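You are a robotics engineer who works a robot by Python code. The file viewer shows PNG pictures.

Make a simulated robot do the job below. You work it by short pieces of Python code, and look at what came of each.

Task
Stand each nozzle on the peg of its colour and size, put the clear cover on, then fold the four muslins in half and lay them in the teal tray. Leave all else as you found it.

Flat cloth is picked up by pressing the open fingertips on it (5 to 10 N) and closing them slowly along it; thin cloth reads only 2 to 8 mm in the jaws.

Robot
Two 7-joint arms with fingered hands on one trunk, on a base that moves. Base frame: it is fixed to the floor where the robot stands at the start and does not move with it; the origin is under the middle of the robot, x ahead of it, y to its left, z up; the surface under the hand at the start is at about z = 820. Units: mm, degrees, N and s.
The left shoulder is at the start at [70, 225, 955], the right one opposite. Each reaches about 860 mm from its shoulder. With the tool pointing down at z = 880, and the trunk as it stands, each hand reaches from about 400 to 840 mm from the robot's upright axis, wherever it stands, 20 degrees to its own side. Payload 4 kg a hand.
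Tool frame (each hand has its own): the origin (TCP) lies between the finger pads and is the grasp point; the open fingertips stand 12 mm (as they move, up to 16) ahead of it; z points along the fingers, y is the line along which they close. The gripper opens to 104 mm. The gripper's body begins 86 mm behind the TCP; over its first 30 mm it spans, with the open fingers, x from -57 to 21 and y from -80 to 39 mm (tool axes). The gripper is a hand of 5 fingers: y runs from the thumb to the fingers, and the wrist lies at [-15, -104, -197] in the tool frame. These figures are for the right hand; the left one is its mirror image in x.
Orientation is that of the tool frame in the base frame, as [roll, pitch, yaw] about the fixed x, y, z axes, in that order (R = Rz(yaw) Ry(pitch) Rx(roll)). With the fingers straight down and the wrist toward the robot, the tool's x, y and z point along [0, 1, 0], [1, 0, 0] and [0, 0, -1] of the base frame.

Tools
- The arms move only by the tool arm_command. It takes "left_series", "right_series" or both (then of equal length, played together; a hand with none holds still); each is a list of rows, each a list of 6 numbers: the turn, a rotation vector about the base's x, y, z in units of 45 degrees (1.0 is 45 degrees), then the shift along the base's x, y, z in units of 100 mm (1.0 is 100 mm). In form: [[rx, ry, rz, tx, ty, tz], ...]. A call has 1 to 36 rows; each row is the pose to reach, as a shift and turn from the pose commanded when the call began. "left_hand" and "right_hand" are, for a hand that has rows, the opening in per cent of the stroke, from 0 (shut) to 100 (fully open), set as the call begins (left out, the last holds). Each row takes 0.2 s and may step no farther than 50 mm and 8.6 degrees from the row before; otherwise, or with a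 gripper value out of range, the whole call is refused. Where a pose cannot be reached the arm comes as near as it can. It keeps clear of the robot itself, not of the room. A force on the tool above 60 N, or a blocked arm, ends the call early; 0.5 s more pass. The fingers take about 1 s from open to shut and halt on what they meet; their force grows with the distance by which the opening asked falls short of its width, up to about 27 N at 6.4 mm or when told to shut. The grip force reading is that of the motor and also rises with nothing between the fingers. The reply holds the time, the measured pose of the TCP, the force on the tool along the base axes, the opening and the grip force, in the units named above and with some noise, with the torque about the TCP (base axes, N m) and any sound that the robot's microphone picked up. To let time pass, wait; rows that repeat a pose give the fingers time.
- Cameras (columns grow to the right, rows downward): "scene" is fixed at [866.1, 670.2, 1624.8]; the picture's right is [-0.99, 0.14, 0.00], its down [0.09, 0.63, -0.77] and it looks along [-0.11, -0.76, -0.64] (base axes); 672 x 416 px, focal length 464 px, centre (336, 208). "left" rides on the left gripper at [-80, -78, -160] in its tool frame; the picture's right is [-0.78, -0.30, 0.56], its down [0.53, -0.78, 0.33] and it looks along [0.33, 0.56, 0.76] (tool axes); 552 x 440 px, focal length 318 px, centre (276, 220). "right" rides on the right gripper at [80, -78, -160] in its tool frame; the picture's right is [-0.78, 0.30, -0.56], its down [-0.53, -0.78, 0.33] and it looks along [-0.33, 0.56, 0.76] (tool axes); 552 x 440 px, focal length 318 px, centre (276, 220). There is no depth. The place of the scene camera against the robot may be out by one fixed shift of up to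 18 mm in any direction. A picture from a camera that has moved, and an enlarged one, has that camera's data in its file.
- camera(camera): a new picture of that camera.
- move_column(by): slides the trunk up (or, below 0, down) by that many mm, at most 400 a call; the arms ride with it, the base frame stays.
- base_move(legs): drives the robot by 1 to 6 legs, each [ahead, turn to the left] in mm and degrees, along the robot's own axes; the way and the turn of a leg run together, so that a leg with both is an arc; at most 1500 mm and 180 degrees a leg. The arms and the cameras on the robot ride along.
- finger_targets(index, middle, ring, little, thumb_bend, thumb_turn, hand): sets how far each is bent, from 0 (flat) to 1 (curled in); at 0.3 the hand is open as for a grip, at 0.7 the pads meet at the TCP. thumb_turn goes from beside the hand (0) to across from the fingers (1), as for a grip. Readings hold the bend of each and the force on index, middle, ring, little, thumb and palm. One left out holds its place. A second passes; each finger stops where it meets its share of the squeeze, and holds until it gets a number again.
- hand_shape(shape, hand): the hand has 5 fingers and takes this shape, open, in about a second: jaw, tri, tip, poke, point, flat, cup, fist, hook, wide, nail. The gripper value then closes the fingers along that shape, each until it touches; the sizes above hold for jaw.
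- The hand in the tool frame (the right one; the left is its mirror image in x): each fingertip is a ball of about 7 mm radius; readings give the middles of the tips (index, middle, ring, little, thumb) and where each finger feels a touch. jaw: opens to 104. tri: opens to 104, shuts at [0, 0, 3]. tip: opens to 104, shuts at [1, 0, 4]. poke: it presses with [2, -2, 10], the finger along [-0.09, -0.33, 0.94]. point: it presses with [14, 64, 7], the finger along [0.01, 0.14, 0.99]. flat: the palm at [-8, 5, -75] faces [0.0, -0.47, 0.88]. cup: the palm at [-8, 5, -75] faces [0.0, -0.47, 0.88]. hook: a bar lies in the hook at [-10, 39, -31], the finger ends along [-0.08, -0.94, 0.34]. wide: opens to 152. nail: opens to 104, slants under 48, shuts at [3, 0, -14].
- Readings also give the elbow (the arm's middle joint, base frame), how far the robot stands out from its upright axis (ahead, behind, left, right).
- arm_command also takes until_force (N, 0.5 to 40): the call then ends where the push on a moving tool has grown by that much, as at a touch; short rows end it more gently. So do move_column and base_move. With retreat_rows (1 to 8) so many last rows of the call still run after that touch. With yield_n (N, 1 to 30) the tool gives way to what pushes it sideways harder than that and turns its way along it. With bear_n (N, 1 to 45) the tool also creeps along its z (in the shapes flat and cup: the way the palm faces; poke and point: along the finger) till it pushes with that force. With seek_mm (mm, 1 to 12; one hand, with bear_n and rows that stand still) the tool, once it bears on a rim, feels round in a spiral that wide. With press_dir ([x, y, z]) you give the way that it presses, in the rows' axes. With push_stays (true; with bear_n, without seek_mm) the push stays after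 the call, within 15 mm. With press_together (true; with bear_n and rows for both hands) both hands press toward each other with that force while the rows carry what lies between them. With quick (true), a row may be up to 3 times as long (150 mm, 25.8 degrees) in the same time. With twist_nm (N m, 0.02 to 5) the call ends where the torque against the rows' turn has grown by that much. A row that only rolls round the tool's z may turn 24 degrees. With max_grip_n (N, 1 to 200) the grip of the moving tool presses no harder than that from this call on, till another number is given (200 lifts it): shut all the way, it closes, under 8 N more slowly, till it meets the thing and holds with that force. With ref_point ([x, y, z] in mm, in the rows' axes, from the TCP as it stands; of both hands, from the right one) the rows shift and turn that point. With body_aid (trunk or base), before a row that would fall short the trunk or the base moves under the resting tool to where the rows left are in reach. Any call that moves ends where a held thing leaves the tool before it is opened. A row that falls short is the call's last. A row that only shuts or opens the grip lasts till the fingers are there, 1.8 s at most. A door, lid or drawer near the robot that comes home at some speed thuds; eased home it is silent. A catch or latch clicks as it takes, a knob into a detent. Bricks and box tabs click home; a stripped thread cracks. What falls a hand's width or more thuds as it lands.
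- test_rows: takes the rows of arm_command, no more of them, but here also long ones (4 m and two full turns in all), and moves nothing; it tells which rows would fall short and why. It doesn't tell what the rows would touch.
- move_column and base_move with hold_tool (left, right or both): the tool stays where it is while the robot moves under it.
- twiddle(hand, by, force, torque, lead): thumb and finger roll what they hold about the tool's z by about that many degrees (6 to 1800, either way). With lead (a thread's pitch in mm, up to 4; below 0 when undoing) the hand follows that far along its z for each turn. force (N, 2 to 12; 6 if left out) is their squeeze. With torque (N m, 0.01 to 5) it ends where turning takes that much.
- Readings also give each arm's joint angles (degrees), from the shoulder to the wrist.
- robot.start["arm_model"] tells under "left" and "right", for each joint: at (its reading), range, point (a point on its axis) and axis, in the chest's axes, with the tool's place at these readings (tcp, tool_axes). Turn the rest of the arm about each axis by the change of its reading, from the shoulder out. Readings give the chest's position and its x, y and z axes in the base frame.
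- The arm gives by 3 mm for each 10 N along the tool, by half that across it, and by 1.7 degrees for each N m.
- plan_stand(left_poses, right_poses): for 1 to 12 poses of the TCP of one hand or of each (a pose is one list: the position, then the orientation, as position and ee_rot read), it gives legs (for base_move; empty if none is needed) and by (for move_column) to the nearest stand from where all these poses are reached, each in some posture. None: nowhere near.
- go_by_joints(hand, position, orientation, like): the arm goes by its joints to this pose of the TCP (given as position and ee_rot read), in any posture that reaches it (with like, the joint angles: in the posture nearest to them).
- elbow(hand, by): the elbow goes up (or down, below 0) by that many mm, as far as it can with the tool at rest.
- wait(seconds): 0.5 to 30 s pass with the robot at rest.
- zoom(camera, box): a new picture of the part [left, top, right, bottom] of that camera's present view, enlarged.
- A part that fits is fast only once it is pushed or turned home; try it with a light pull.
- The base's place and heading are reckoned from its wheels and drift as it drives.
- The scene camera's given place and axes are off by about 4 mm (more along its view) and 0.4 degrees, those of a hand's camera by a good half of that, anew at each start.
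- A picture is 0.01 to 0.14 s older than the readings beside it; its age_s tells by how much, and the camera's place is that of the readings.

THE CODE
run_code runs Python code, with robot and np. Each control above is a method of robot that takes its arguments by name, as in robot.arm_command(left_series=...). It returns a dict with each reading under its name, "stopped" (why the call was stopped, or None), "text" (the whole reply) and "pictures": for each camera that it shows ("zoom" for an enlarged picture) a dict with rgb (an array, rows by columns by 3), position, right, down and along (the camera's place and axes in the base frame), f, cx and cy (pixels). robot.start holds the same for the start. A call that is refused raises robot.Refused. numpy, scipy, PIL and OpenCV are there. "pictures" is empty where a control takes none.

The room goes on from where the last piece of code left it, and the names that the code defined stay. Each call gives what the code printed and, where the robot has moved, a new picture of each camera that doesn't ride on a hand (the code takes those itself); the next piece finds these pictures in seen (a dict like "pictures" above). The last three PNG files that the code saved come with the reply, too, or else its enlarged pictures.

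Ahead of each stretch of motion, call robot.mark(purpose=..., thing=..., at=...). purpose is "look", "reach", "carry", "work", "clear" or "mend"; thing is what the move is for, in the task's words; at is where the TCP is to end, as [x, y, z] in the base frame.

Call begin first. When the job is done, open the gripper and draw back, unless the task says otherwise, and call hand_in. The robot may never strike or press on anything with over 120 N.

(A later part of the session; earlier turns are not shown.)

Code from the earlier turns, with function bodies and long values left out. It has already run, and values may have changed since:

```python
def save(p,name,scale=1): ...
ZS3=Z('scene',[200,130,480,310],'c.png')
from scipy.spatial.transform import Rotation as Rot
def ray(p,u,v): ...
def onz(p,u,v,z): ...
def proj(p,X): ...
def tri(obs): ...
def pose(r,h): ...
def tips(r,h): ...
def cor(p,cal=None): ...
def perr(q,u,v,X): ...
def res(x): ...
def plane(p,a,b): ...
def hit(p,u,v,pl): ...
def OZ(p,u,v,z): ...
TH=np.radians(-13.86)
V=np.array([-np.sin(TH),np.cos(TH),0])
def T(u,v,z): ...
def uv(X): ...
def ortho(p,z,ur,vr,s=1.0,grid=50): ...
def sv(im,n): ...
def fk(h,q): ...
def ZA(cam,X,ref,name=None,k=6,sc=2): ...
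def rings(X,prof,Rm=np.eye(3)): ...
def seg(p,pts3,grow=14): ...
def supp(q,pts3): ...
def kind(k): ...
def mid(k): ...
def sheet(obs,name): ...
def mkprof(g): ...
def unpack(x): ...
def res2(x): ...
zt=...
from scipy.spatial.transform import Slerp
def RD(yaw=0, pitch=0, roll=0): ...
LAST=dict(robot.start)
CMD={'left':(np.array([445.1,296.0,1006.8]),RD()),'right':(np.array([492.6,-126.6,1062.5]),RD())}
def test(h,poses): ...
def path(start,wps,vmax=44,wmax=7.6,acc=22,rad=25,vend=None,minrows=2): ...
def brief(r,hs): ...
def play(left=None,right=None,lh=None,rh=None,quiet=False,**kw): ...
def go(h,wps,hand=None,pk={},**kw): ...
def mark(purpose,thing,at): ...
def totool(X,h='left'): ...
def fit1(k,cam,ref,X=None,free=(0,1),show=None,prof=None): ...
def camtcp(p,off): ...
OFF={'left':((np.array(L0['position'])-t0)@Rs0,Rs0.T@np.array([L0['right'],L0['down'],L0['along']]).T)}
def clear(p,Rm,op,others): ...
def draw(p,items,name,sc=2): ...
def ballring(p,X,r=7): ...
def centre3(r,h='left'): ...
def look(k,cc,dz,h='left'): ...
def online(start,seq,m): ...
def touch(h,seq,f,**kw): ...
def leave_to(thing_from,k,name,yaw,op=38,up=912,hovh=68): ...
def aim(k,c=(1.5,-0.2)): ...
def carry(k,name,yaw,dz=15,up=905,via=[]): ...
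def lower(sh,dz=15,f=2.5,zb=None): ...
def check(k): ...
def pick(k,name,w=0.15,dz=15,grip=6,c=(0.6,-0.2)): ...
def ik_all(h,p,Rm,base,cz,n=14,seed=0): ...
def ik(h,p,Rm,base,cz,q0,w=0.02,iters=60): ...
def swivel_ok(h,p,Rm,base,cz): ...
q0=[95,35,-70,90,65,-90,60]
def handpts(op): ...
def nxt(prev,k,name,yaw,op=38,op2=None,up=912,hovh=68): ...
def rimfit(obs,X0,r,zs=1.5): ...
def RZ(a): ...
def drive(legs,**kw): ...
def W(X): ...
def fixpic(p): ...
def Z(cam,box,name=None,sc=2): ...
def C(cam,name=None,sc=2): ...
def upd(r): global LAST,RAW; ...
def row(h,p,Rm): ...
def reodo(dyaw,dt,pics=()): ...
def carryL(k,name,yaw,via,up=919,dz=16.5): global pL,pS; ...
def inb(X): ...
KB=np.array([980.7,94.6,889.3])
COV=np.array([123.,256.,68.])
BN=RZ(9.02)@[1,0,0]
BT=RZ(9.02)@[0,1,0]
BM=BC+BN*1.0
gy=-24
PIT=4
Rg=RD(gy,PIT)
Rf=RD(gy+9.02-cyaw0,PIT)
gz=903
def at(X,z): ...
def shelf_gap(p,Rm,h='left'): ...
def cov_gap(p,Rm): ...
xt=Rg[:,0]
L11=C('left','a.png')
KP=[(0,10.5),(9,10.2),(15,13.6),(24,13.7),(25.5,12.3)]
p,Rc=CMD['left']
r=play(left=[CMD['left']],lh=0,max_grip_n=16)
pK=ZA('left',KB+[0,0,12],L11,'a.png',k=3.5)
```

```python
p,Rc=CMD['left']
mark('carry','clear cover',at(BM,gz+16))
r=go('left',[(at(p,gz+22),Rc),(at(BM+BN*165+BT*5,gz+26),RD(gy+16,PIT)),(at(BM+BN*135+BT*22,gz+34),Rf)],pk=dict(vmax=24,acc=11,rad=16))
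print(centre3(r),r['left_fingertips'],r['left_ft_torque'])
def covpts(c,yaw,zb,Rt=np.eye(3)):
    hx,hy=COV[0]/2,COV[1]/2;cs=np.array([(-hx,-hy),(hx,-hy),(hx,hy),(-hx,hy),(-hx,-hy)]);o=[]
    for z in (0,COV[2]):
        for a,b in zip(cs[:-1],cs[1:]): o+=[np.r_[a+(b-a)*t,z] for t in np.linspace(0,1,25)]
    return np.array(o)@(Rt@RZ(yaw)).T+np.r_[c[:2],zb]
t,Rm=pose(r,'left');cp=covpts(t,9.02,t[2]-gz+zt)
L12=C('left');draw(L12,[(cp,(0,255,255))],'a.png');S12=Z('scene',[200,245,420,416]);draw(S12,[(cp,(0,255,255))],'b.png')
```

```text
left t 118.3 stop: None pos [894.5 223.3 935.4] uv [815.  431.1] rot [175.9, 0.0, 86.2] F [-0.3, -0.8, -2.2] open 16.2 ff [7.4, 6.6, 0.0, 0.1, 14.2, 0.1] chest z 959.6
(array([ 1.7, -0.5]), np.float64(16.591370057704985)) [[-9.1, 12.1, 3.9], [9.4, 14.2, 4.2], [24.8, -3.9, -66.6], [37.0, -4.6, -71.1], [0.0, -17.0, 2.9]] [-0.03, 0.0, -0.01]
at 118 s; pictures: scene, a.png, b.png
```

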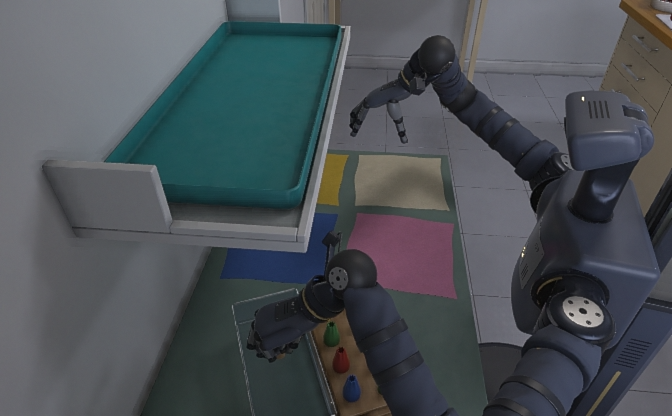

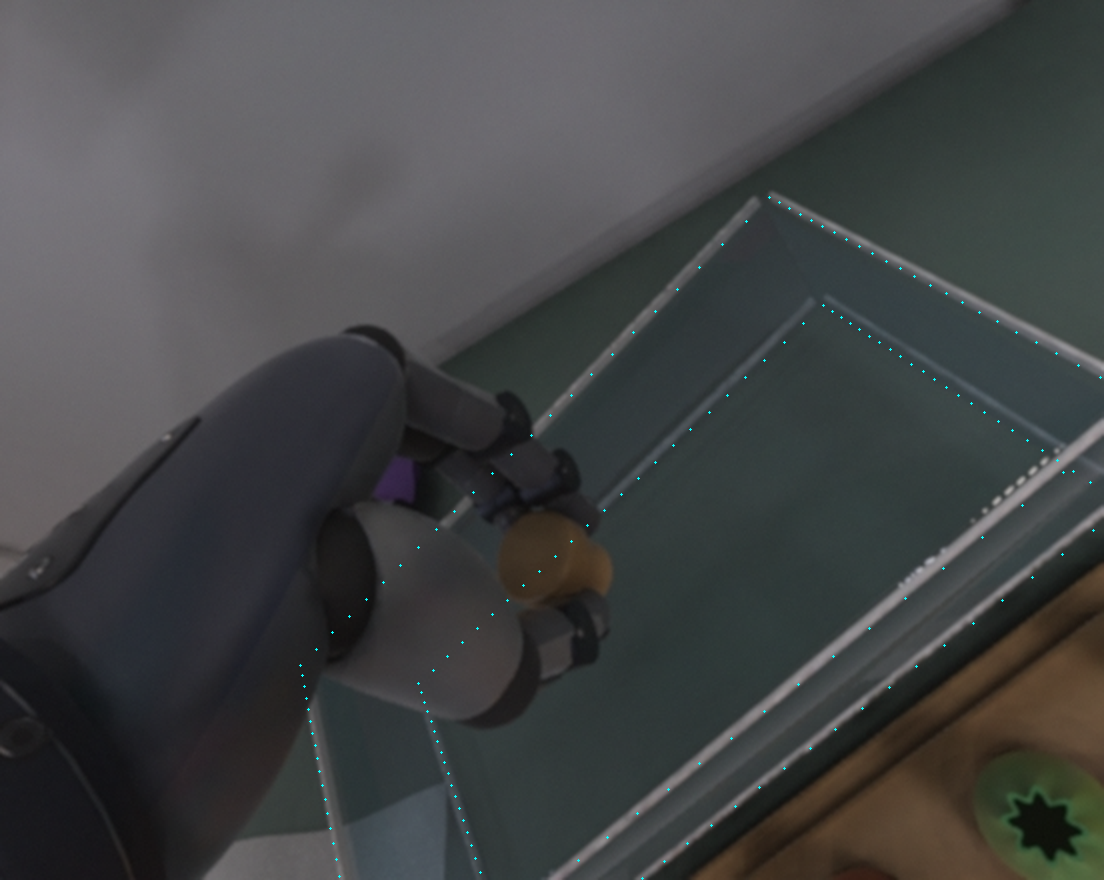

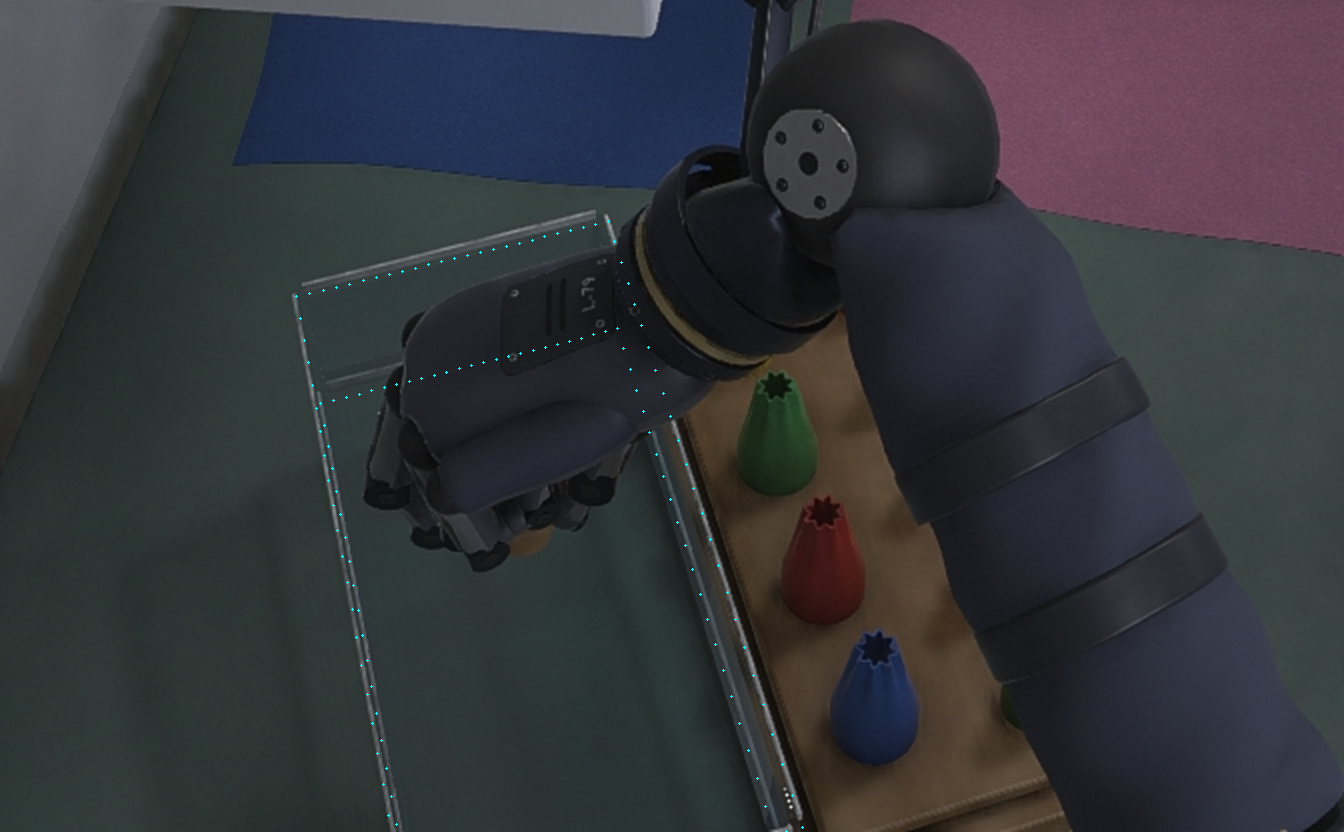

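```python
for k in 'GRB': check(k)
cw=[(at(BM+BN*117+BT*24,gz+93),Rf),(at(BM,gz+93),Rf),(at(BM,gz+32),Rf)]
rows=path(CMD['left'],cw,vmax=30,acc=14,rad=14)
print([(round(shelf_gap(*x)),round(cov_gap(*x))) for x in rows])
r=play(left=rows)
t,Rm=pose(r,'left');cp=covpts(BM,9.02,t[2]-gz+zt)
L13=C('left');draw(L13,[(cp,(0,255,255))],'a.png');S13=Z('scene',[270,270,440,416]);draw(S13,[(cp,(0,255,255))],'b.png')
```

```text
check G [ 0.7 -0.5] 0.19
check R [ 0.3 -0.1] 0.25
check B [-0.4 -1. ] 0.2
[(32, 28), (27, 26), (18, 24), (32, 19), (45, 19), (57, 19), (73, 19), (92, 1), (109, 0), (121, 0), (125, 0)]
left t 120.9 stop: None pos [763.9 180.  935.7] uv [698.5 357.8] rot [175.9, 0.0, 86.2] F [0.4, -0.6, -3.1] open 15.7 ff [7.3, 7.5, 0.0, 0.0, 14.2, 0.0] chest z 957.4
at 121 s; pictures: scene, a.png, b.png
```

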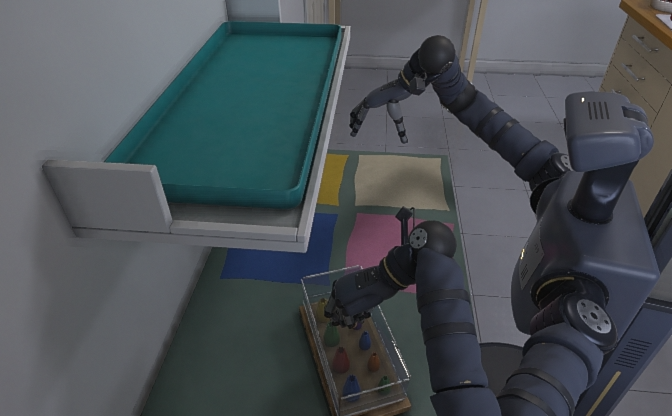

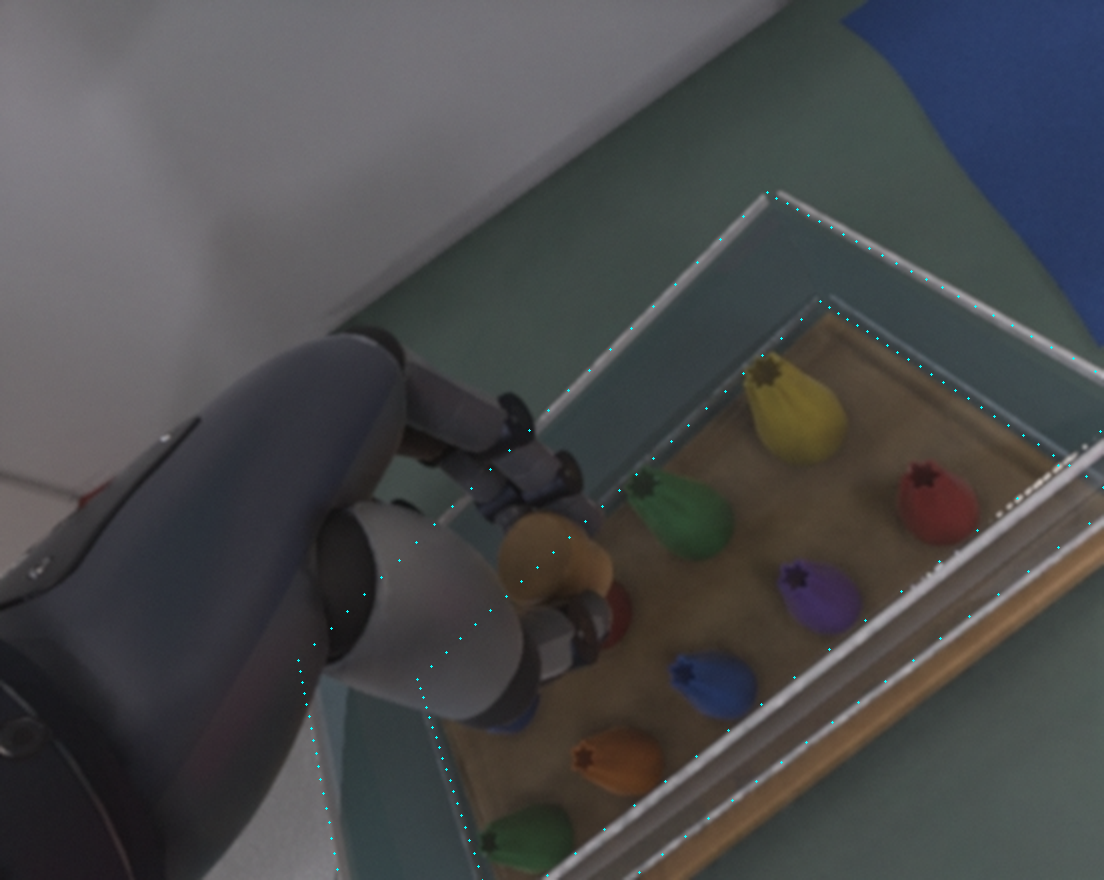

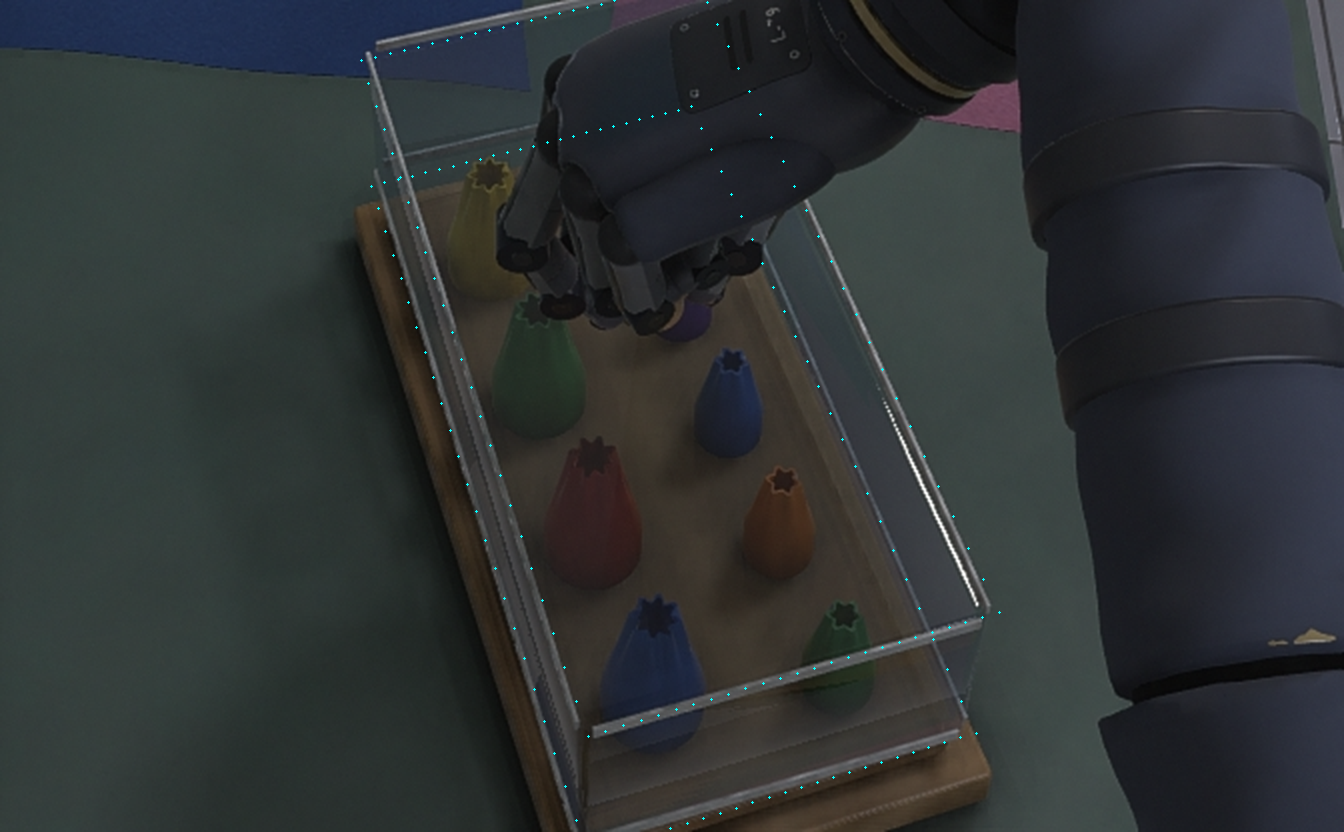

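```python
p,Rc=CMD['left'];p0=p+BT*1.8
r=touch('left',[(at(p0,z),Rc) for z in (933,929,925,921,918,916)],3.5)
t,Rm=pose(r,'left');cp=covpts(BM,9.02,837)
L14=C('left');draw(L14,[(cp,(0,255,255))],'a.png');S14=Z('scene',[270,270,440,416]);draw(S14,[(cp,(0,255,255))],'b.png')
```

```text
left t 122.6 stop: None pos [763.6 182.6 917.3] uv [697.6 360.2] rot [176.0, 0.0, 86.2] F [0.5, -1.0, -1.4] open 15.7 ff [8.5, 7.6, 0.0, 0.0, 15.6, 0.0] chest z 957.5
at 123 s; pictures: scene, a.png, b.png
```

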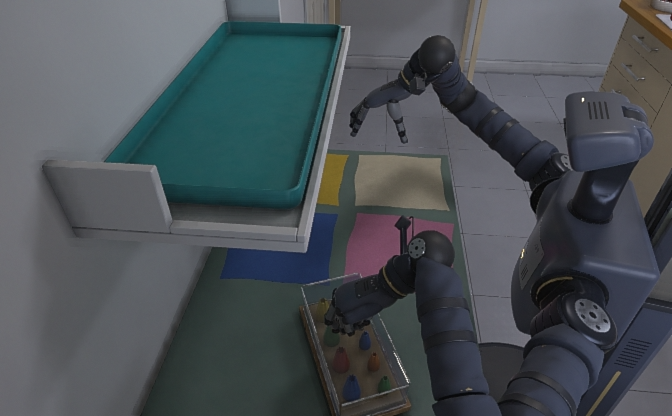

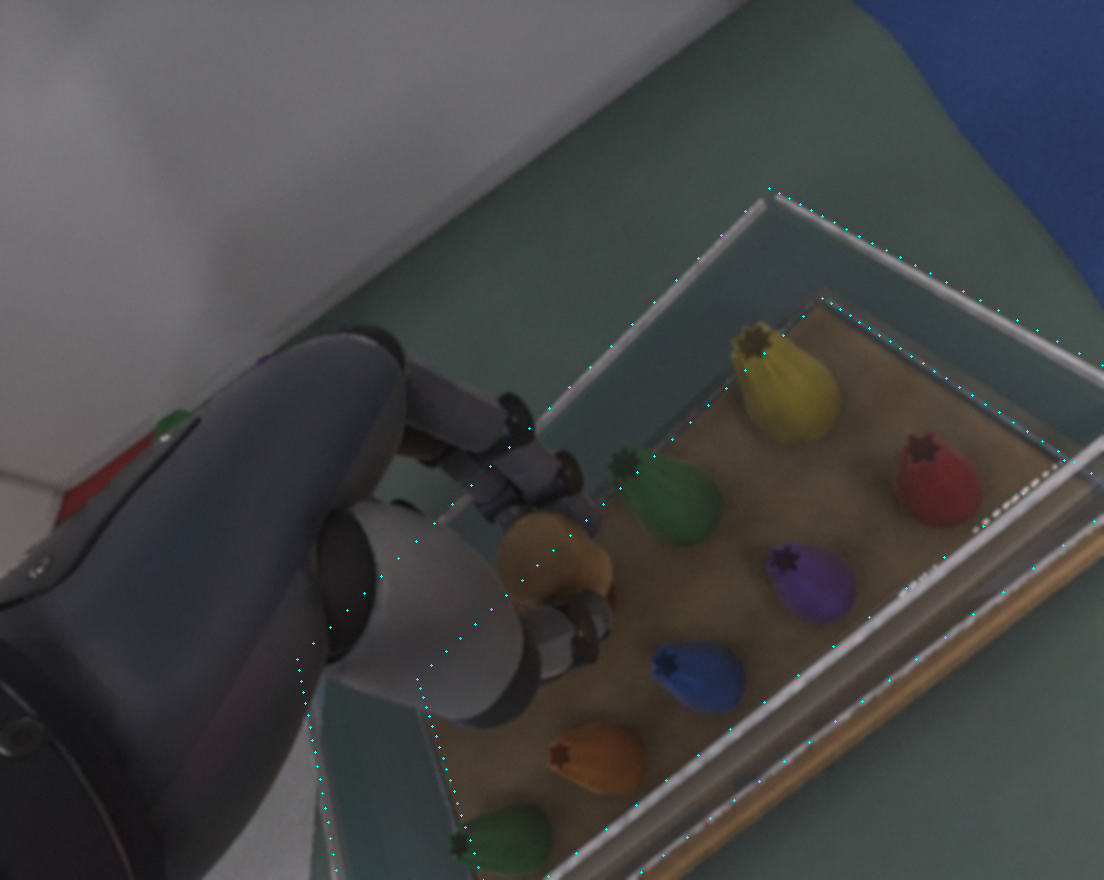

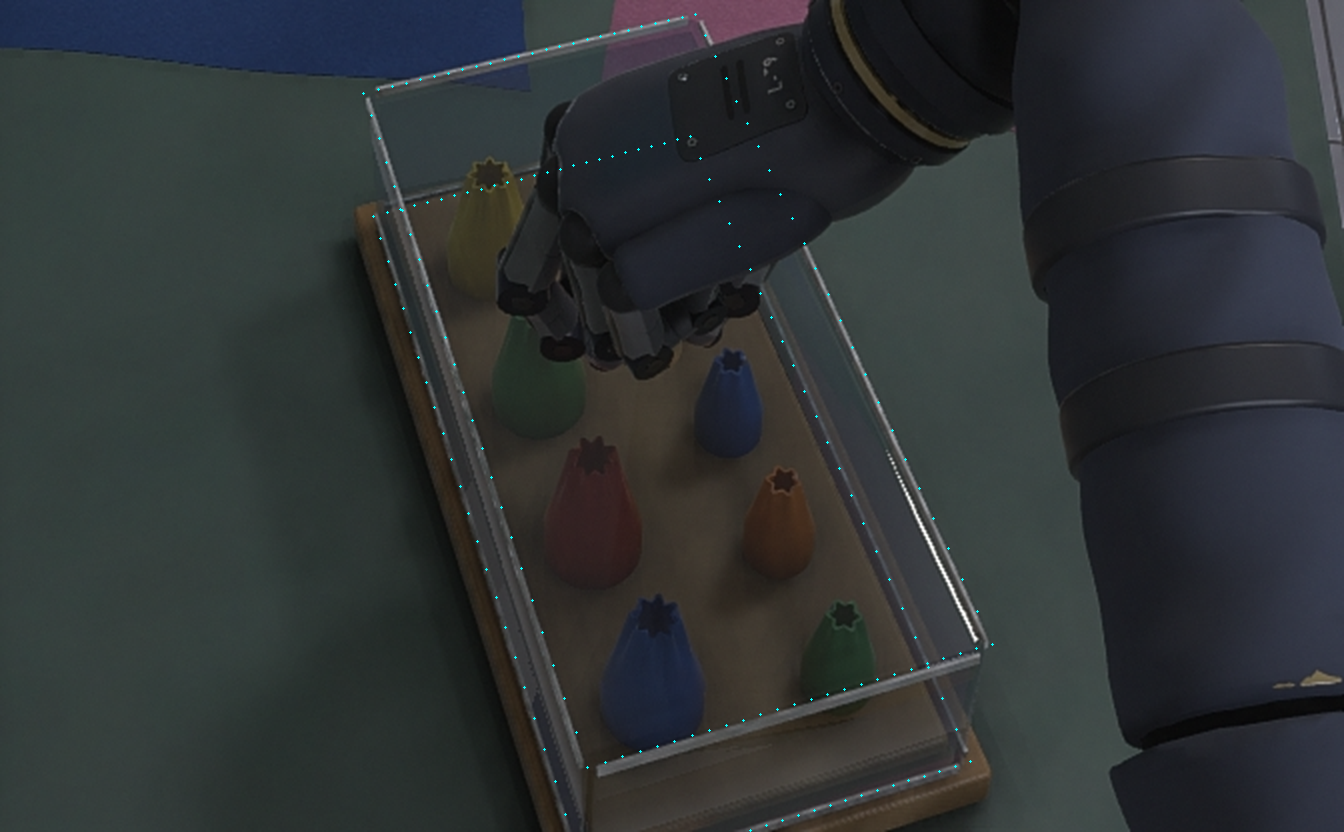

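```python
p,Rc=CMD['left']
r=touch('left',[(p-[0,0,d],Rc) for d in (1.5,3,4.5)],3.5)
R5=C('right','a.png')
S15=Z('scene',[200,130,480,310],'b.png')
```

```text
left t 123.7 stop: stopped in row 3 (left hand): the force on the tool changed by as much as was asked; the commanded pose now lies on the row's line, as far along as the tool got pos [762.2 181.4 917.7] uv [696.6 358.7] rot [176.0, 0.0, 86.1] F [0.2, 0.8, -1.9] open 15.2 ff [9.1, 7.7, 0.0, 0.0, 17.7, 0.0] chest z 957.4
at 124 s; pictures: scene, a.png, b.png
```

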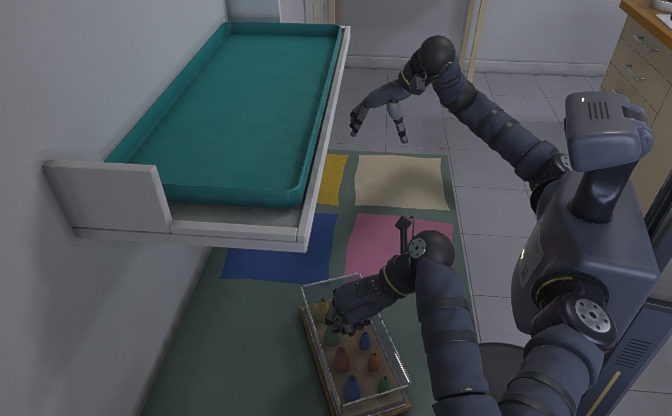

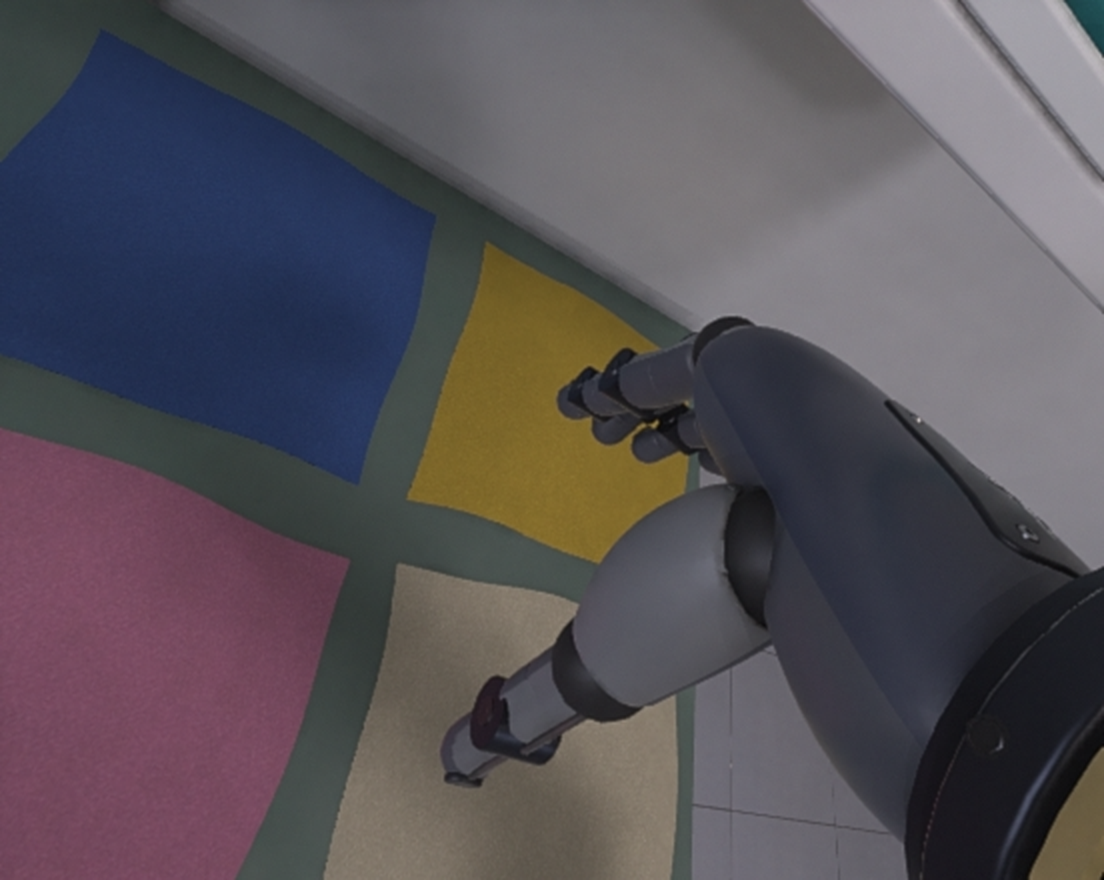

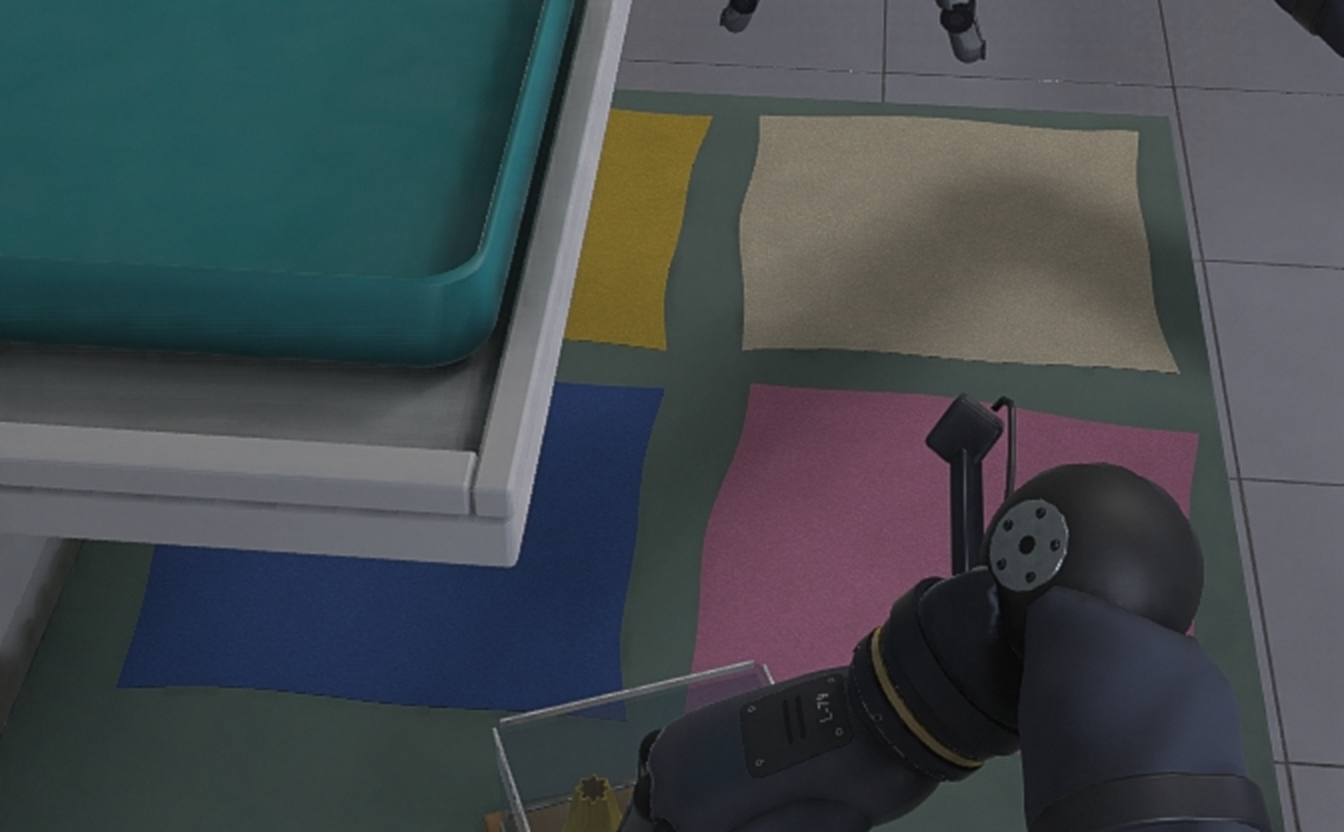

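```python
sv(ortho(ZS3,zt+1,(430,1070),(-400,240),1.6,50),'a.png')
sv(ortho(R5,zt+1,(430,1070),(-400,240),1.6,50),'b.png')
zc=zt+1
MU={'pink':[OZ(ZS3,1213/2,780/2,zc),OZ(ZS3,1198/2,434/2,zc),OZ(ZS3,751/2,384/2,zc),OZ(ZS3,686/2,711/2,zc)],
'cream':[OZ(ZS3,1179/2,373/2,zc),OZ(ZS3,1138/2,131/2,zc),OZ(ZS3,760/2,116/2,zc),OZ(ZS3,743/2,350/2,zc)],
'blue':[OZ(ZS3,626/2,720/2,zc),OZ(ZS3,664/2,389/2,zc),OZ(R5,436/2,216/2,zc),OZ(S15,117/2,688/2,zc)],
'yellow':[OZ(ZS3,666/2,350/2,zc),OZ(ZS3,713/2,116/2,zc),T(1008,-340,zc),OZ(R5,486/2,241/2,zc)]}
for k,v in MU.items(): print(k,uv(np.array(v))[:,:2].round(0).tolist())
print('R5 check',uv(OZ(R5,360/2,485/2,zc)),uv(OZ(R5,102/2,29/2,zc)),uv(OZ(R5,408/2,499/2,zc)),uv(OZ(R5,350/2,560/2,zc)))
```

```text
pink [[479.0, 197.0], [462.0, -48.0], [711.0, -69.0], [728.0, 178.0]]
cream [[467.0, -101.0], [471.0, -350.0], [722.0, -346.0], [718.0, -99.0]]
blue [[756.0, 186.0], [760.0, -60.0], [1008.0, -57.0], [1006.0, 189.0]]
yellow [[762.0, -95.0], [753.0, -343.0], [1008.0, -340.0], [1012.0, -105.0]]
R5 check [759.8 -61.4 822.4] [1004.6  189.4  822.4] [761.6 -95.3 822.4] [710.5 -68.9 822.4]
at 124 s; pictures: a.png, b.png
```

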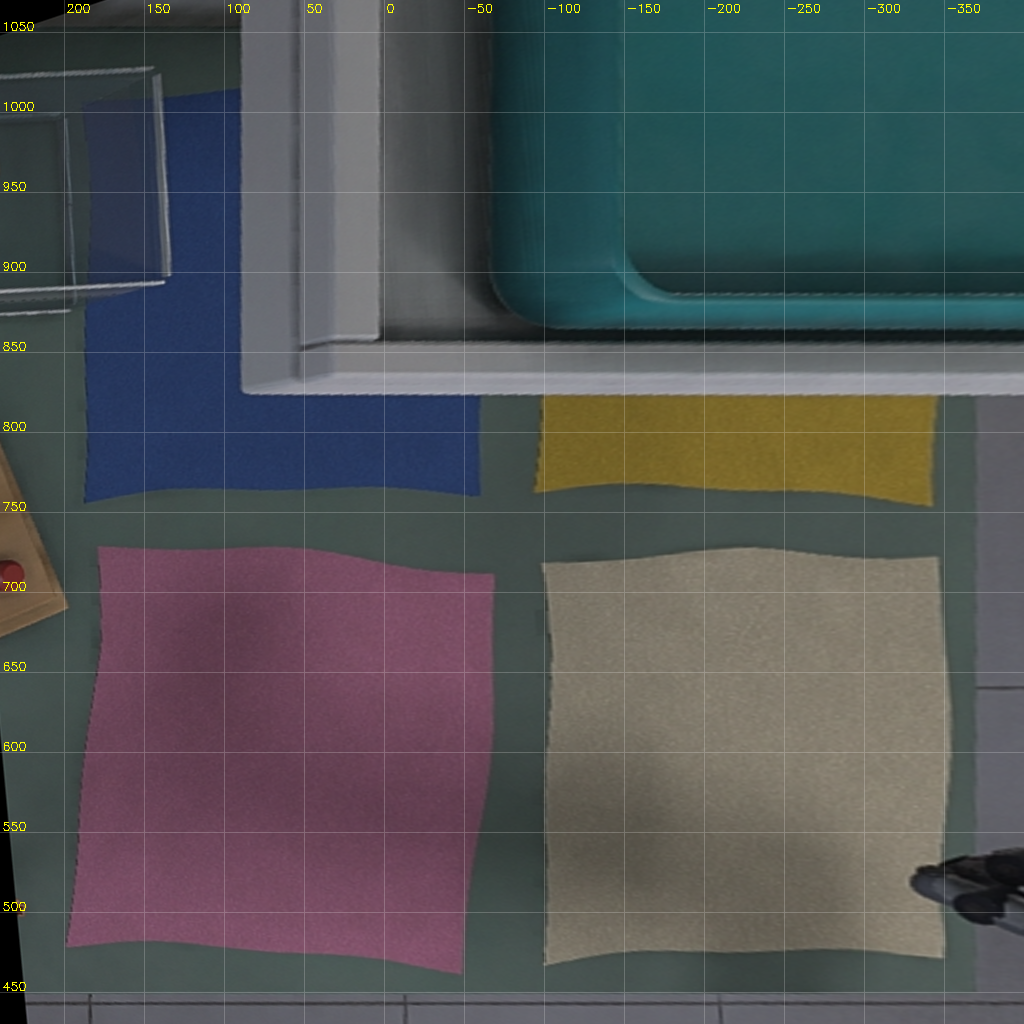

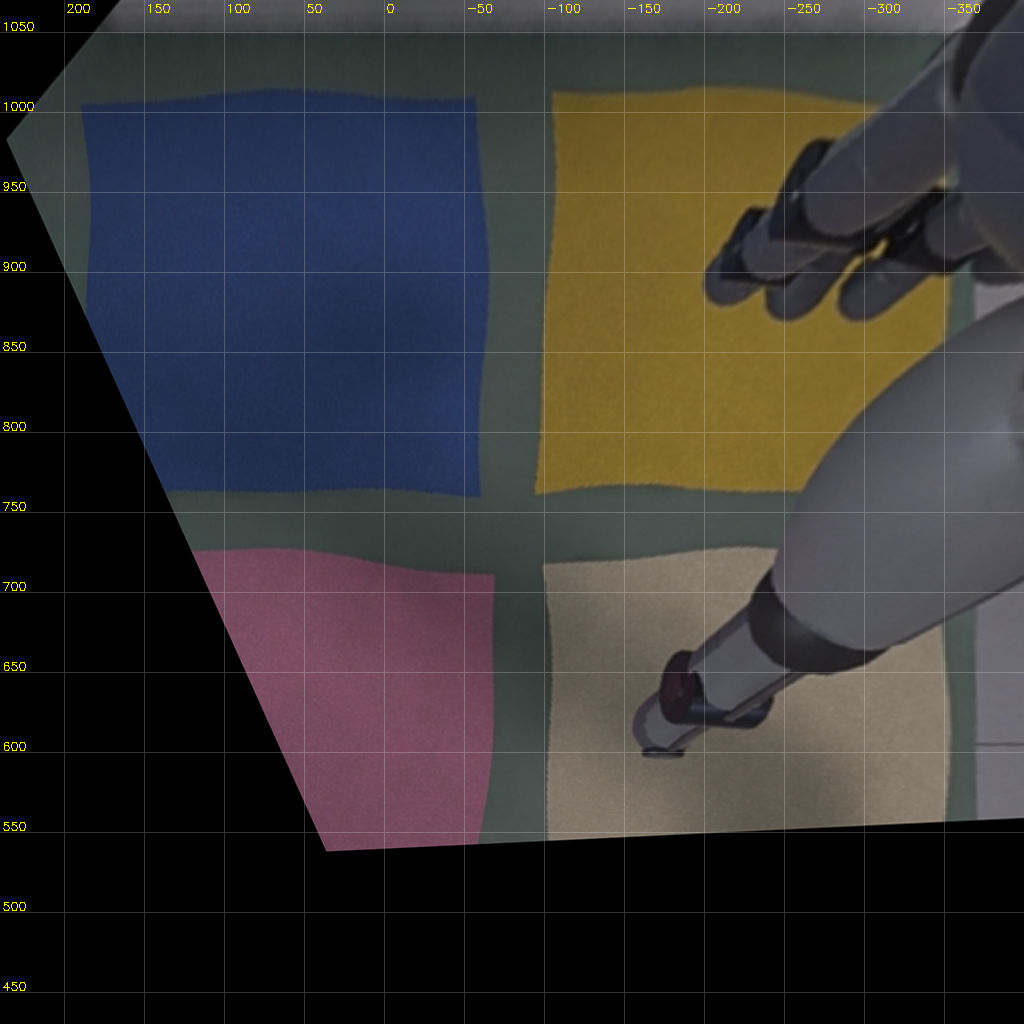

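```python
TY=np.degrees(TH)
def RT(h,toe=10,pitch=0,extra=0):
    sg=1 if h=='left' else -1
    return RZ(TY+extra)@Rot.from_euler('y',-pitch,degrees=True).as_matrix()@RD(-toe*sg)
def pair(u,v,z,half=106,toe=10,pitch=0,extra=0):
    d=RZ(extra)@V
    return {'left':(T(u,v,z)+d*half,RT('left',toe,pitch,extra)),'right':(T(u,v,z)-d*half,RT('right',toe,pitch,extra))}
def marg(pp,u,v,hd,cz):
    b=T(u,v,0);base=(b[0],b[1],hd+TY);o=[]
    for h in ('left','right'):
        q,err,P,mg=ik(h,*pp[h],base,cz,q0,iters=36);o.append(f'{mg.min():.0f}(j{mg.argmin()+1})' if err<1 else f'-{err:.0f}')
    return '/'.join(o)
for ub in (130,170,210):
    print('base u',ub)
    for cz in (900,1000,1100,1200): print('  cz',cz,'pink',marg(pair(595,63,833),ub,120,0,cz),'blue',marg(pair(883,63,833),ub,120,0,cz),'lift',marg(pair(660,90,985,pitch=10),ub,120,0,cz))
    for cz in (1300,1370,1440): print('  cz',cz,'far',marg(pair(1035,175,1330,pitch=35),ub,120,0,cz),'mid',marg(pair(920,175,1220,pitch=10),ub,120,0,cz),'near',marg(pair(790,175,1335,pitch=0),ub,120,0,cz),'front',marg(pair(680,150,1395,pitch=10),ub,120,0,cz))
```

```text
base u 130
  cz 900 pink 23(j4)/17(j4) blue 28(j2)/42(j6) lift 27(j6)/27(j6)
  cz 1000 pink 19(j4)/12(j4) blue 32(j2)/46(j2) lift 30(j6)/27(j4)
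  cz 1100 pink 20(j4)/13(j4) blue 31(j2)/46(j2) lift 23(j4)/20(j4)
  cz 1200 pink 27(j4)/21(j4) blue 26(j2)/41(j2) lift 23(j4)/20(j4)
  cz 1300 far -33/-32 mid 43(j2)/29(j2) near 30(j6)/31(j6) front 27(j6)/27(j6)
  cz 1370 far -2/-20 mid 45(j2)/31(j2) near 35(j6)/34(j6) front 30(j6)/30(j6)
  cz 1440 far 10(j4)/-18 mid 45(j2)/31(j2) near 39(j6)/38(j6) front 28(j4)/31(j4)
base u 170
  cz 900 pink 17(j4)/10(j4) blue 37(j2)/39(j6) lift 25(j6)/25(j6)
  cz 1000 pink 11(j4)/4(j4) blue 39(j2)/47(j6) lift 23(j4)/20(j4)
  cz 1100 pink 13(j4)/6(j4) blue 38(j2)/53(j2) lift 16(j4)/12(j4)
  cz 1200 pink 20(j4)/14(j4) blue 35(j2)/49(j2) lift 15(j4)/12(j4)
  cz 1300 far 38(j4)/23(j2) mid 49(j6)/37(j2) near 29(j6)/29(j6) front 25(j6)/26(j6)
  cz 1370 far 41(j2)/27(j2) mid 52(j2)/38(j2) near 33(j6)/33(j6) front 28(j4)/28(j6)
  cz 1440 far 42(j2)/28(j2) mid 52(j2)/38(j2) near 38(j6)/36(j6) front 21(j4)/24(j4)
base u 210
  cz 900 pink 10(j4)/3(j4) blue 37(j6)/37(j6) lift 24(j6)/23(j6)
  cz 1000 pink 5(j4)/-24 blue 42(j6)/45(j6) lift 16(j4)/13(j4)
  cz 1100 pink 6(j4)/-13 blue 44(j2)/53(j6) lift 8(j4)/5(j4)
  cz 1200 pink 14(j4)/8(j4) blue 41(j2)/56(j2) lift 8(j4)/4(j4)
  cz 1300 far 47(j2)/33(j2) mid 46(j6)/43(j2) near 28(j6)/28(j6) front 23(j6)/24(j6)
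  cz 1370 far 49(j2)/36(j2) mid 51(j6)/44(j2) near 32(j6)/31(j6) front 21(j4)/24(j4)
  cz 1440 far 50(j2)/36(j2) mid 57(j6)/44(j2) near 36(j6)/34(j6) front 13(j4)/17(j4)
at 124 s; pictures: none, as the robot has not moved
```

```python
for ub,vb,hd in ((211,162,-12),(211,162,-4),(190,166,-4)):
  for cz in (1220,1270,1320):
    print(ub,vb,hd,cz,'pink',marg(pair(595,64,833,extra=-4),ub,vb,hd,cz),'blue',marg(pair(883,62,833),ub,vb,hd,cz),'lift',marg(pair(675,120,1100,pitch=10),ub,vb,hd,cz),
      'front',marg(pair(680,175,1395,pitch=15),ub,vb,hd,cz),'near',marg(pair(790,175,1335,pitch=5),ub,vb,hd,cz),'mid',marg(pair(920,175,1220,pitch=5),ub,vb,hd,cz),'far',marg(pair(1035,175,1330,pitch=40),ub,vb,hd,cz))
```

```text
211 162 -12 1220 pink 13(j4)/16(j4) blue 53(j2)/39(j2) lift 2(j4)/16(j4) front 13(j6)/27(j6) near 20(j6)/30(j6) mid 33(j6)/21(j2) far 58(j6)/9(j2)
211 162 -12 1270 pink 20(j4)/23(j4) blue 50(j2)/35(j2) lift 1(j4)/15(j4) front 15(j6)/29(j6) near 23(j6)/32(j6) mid 37(j6)/24(j2) far 61(j6)/16(j2)
211 162 -12 1320 pink 28(j4)/30(j4) blue 46(j2)/30(j2) lift 2(j4)/16(j4) front 17(j4)/31(j6) near 25(j6)/34(j6) mid 40(j6)/26(j2) far 63(j6)/19(j2)
211 162 -4 1220 pink 19(j4)/11(j4) blue 40(j2)/53(j2) lift 9(j4)/10(j4) front 19(j6)/23(j6) near 24(j6)/27(j6) mid 36(j6)/36(j2) far 47(j2)/29(j2)
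211 162 -4 1270 pink 25(j4)/18(j4) blue 37(j2)/50(j2) lift 7(j4)/9(j4) front 21(j6)/25(j6) near 26(j6)/30(j6) mid 39(j6)/38(j2) far 50(j2)/33(j2)
211 162 -4 1320 pink 33(j4)/26(j4) blue 33(j2)/45(j2) lift 8(j4)/9(j4) front 21(j4)/27(j6) near 29(j6)/32(j6) mid 42(j6)/40(j2) far 52(j2)/35(j2)
190 166 -4 1220 pink 22(j4)/14(j4) blue 37(j2)/50(j2) lift 13(j4)/14(j4) front 20(j6)/24(j6) near 25(j6)/28(j6) mid 37(j6)/33(j2) far 43(j2)/24(j2)
190 166 -4 1270 pink 28(j4)/21(j4) blue 34(j2)/46(j2) lift 12(j4)/13(j4) front 22(j6)/26(j6) near 27(j6)/30(j6) mid 41(j6)/35(j2) far 46(j2)/29(j2)
190 166 -4 1320 pink 36(j4)/29(j4) blue 29(j2)/40(j4) lift 12(j4)/13(j4) front 24(j6)/28(j6) near 30(j6)/33(j6) mid 44(j6)/37(j2) far 48(j2)/31(j2)
at 124 s; pictures: none, as the robot has not moved
```

```python
def both(wl,wr,**pk):
    """two paths on one clock"""
    WL=[CMD['left']]+list(wl);WR=[CMD['right']]+list(wr);assert len(WL)==len(WR)
    vmax=pk.get('vmax',44);wmax=pk.get('wmax',7.4);acc=pk.get('acc',22);rad=pk.get('rad',25);ve=pk.get('vend',acc*0.4)
    def seglen(W,i): return max(np.linalg.norm(W[i+1][0]-W[i][0]),np.degrees(Rot.from_matrix(W[i+1][1]@W[i][1].T).magnitude())*vmax/wmax,1e-3)
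    L=np.array([max(seglen(WL,i),seglen(WR,i)) for i in range(len(WL)-1)]);S=np.r_[0,np.cumsum(L)];tot=S[-1]
    for n in range(2,400):
        i=np.arange(n);st=np.minimum(np.minimum(acc*(i+0.7),ve+acc*0.7*(n-1-i)),vmax)
        if st.sum()>=tot: break
    ss=np.minimum(np.cumsum(st)/st.sum()*tot,tot);out=[]
    for Wp in (WL,WR):
        P=np.array([w[0] for w in Wp],float);sl=Slerp(S,Rot.from_matrix(np.array([w[1] for w in Wp])))
        def pos(s):
            for i in range(1,len(P)-1):
                r=min(rad,L[i-1]*0.5,L[i]*0.5)
                if abs(s-S[i])<r:
                    a=P[i]+(P[i-1]-P[i])*r/L[i-1];b=P[i]+(P[i+1]-P[i])*r/L[i];t=(s-S[i]+r)/(2*r)
                    return (1-t)**2*a+2*t*(1-t)*P[i]+t*t*b
            return np.array([np.interp(s,S,P[:,j]) for j in range(3)])
        out.append([(pos(s),sl(s).as_matrix()) for s in ss])
    return out
def rows2(pps,**pk): return both([p['left'] for p in pps],[p['right'] for p in pps],**pk)
def test2(pps):
    r=robot.test_rows(left_series=[row('left',*p['left']) for p in pps],right_series=[row('right',*p['right']) for p in pps]);print('\n'.join(l for l in r['text'].split('\n') if 'fingertips' not in l))
CMD['right']=(np.array([631.2,-223.5,1062.2]),RD(-25.85))
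print(LAST['right_position'],LAST['right_ee_rot'])
b0=np.r_[LAST['chest position'][:2],0];h0=-25.89
b1=b0+RZ(h0+4)@[-20,0,0]
def before(p,Rm): return RZ(-8)@(p-b1)+b0,RZ(-8)@Rm
pre=pair(595,64,915,extra=-4);pre0={h:before(*pre[h]) for h in pre}
print({h:uv(pre0[h][0]) for h in pre0})
p,Rc=CMD['left']
test2([{'left':(at(p,955),Rc),'right':CMD['right']},pre0])
```

```text
[ 630.7 -223.2 1061.3] [-180.0, 0.0, 64.2]
{'left': array([619.1, 109.5, 915. ]), 'right': array([575. , -97.9, 915. ])}
every row is in reach
at 124 s; pictures: scene
```

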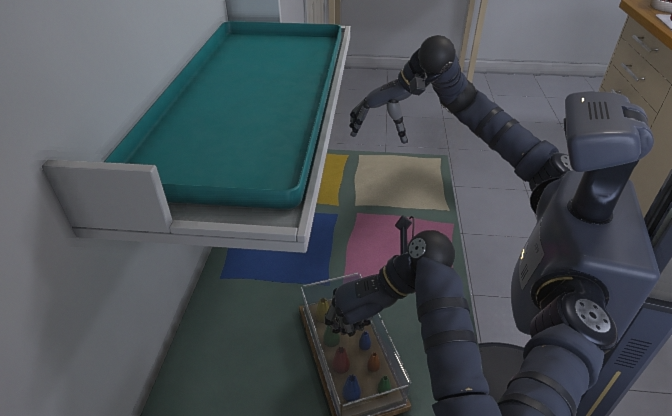

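```python
p,Rc=CMD['left']
mark('clear','clear cover',at(p,955))
play(left=[(p,Rc),(p,Rc)]+path((p,Rc),[(at(p,952),Rc)],vend=20),lh=46,quiet=True)
mark('reach','pink muslin',T(603,170,833))
midL=(at(0.25*p+0.75*pre0['left'][0],952),pre0['left'][1]);midR=(0.3*CMD['right'][0]+0.7*pre0['right'][0],Slerp([0,1],Rot.from_matrix([CMD['right'][1],pre0['right'][1]]))(0.7).as_matrix())
a,b=both([midL,pre0['left']],[midR,pre0['right']],rad=40)
r=play(left=a,right=b,rh=45)
r=drive([[-20,8]])
r=upd(robot.move_column(by=1270-LAST['chest position'][2],hold_tool='both'));brief(r,('left','right'))
print(r['left_joint angles'],r['right_joint angles'],r['left_elbow'],r['right_elbow'])
L16=C('left','a.png');R16=C('right','b.png');S16=Z('scene',[270,250,440,416],'c.png')
```

```text
left t 128.6 stop: None pos [625.7 -41.4 916.4] uv [617.4 109.7] rot [179.8, 0.0, 54.1] F [0.3, 0.3, -1.6] open 49.1 ff [0.0, 0.0, 0.1, 0.1, 0.0, 0.0] chest z 959.3
right t 128.6 stop: None pos [ 534.3 -232.6  915.4] uv [574.5 -97.8] rot [179.8, 0.3, 74.1] F [-0.3, -0.4, 0.2] open 46.1 ff [0.0, 0.0, 0.0, 0.0, 0.0, 0.0] chest z 959.3
left cmd [623.7  21.8 915. ] read [623.5  21.4 916.1] [179.9, 0.1, 62.1]
right cmd [ 558.7 -180.   915. ] read [ 561.4 -182.3  914. ] [179.8, 0.1, 82.0]
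stop None [222.4, 112.7, -17.7] chest [222.9 112.7 957.8] [189.4 162.8 957.8] -17.85 t 129.9
left t 135.0 stop: None pos [624.3  21.5 914.9] uv [601.  170.4] rot [180.0, 0.0, 62.1] F [-0.6, -0.3, 0.1] open 49.1 ff [0.0, 0.0, 0.0, 0.0, 0.1, 0.1] chest z 1271.7
right t 135.0 stop: None pos [ 559.9 -182.2  913.3] uv [587.2 -42.8] rot [179.9, 0.1, 82.0] F [-0.3, -0.2, -1.0] open 46.1 ff [0.0, 0.0, 0.0, 0.0, 0.0, 0.0] chest z 1271.7
[75.6, 28.7, -109.5, 126.2, 26.1, -81.3, 100.0] [63.7, 59.6, -98.3, 133.7, 20.8, -67.6, 80.2] [ 675.9  352.  1189.4] [ 296.1 -434.  1186.8]
at 135 s; pictures: scene, a.png, b.png, c.png
```

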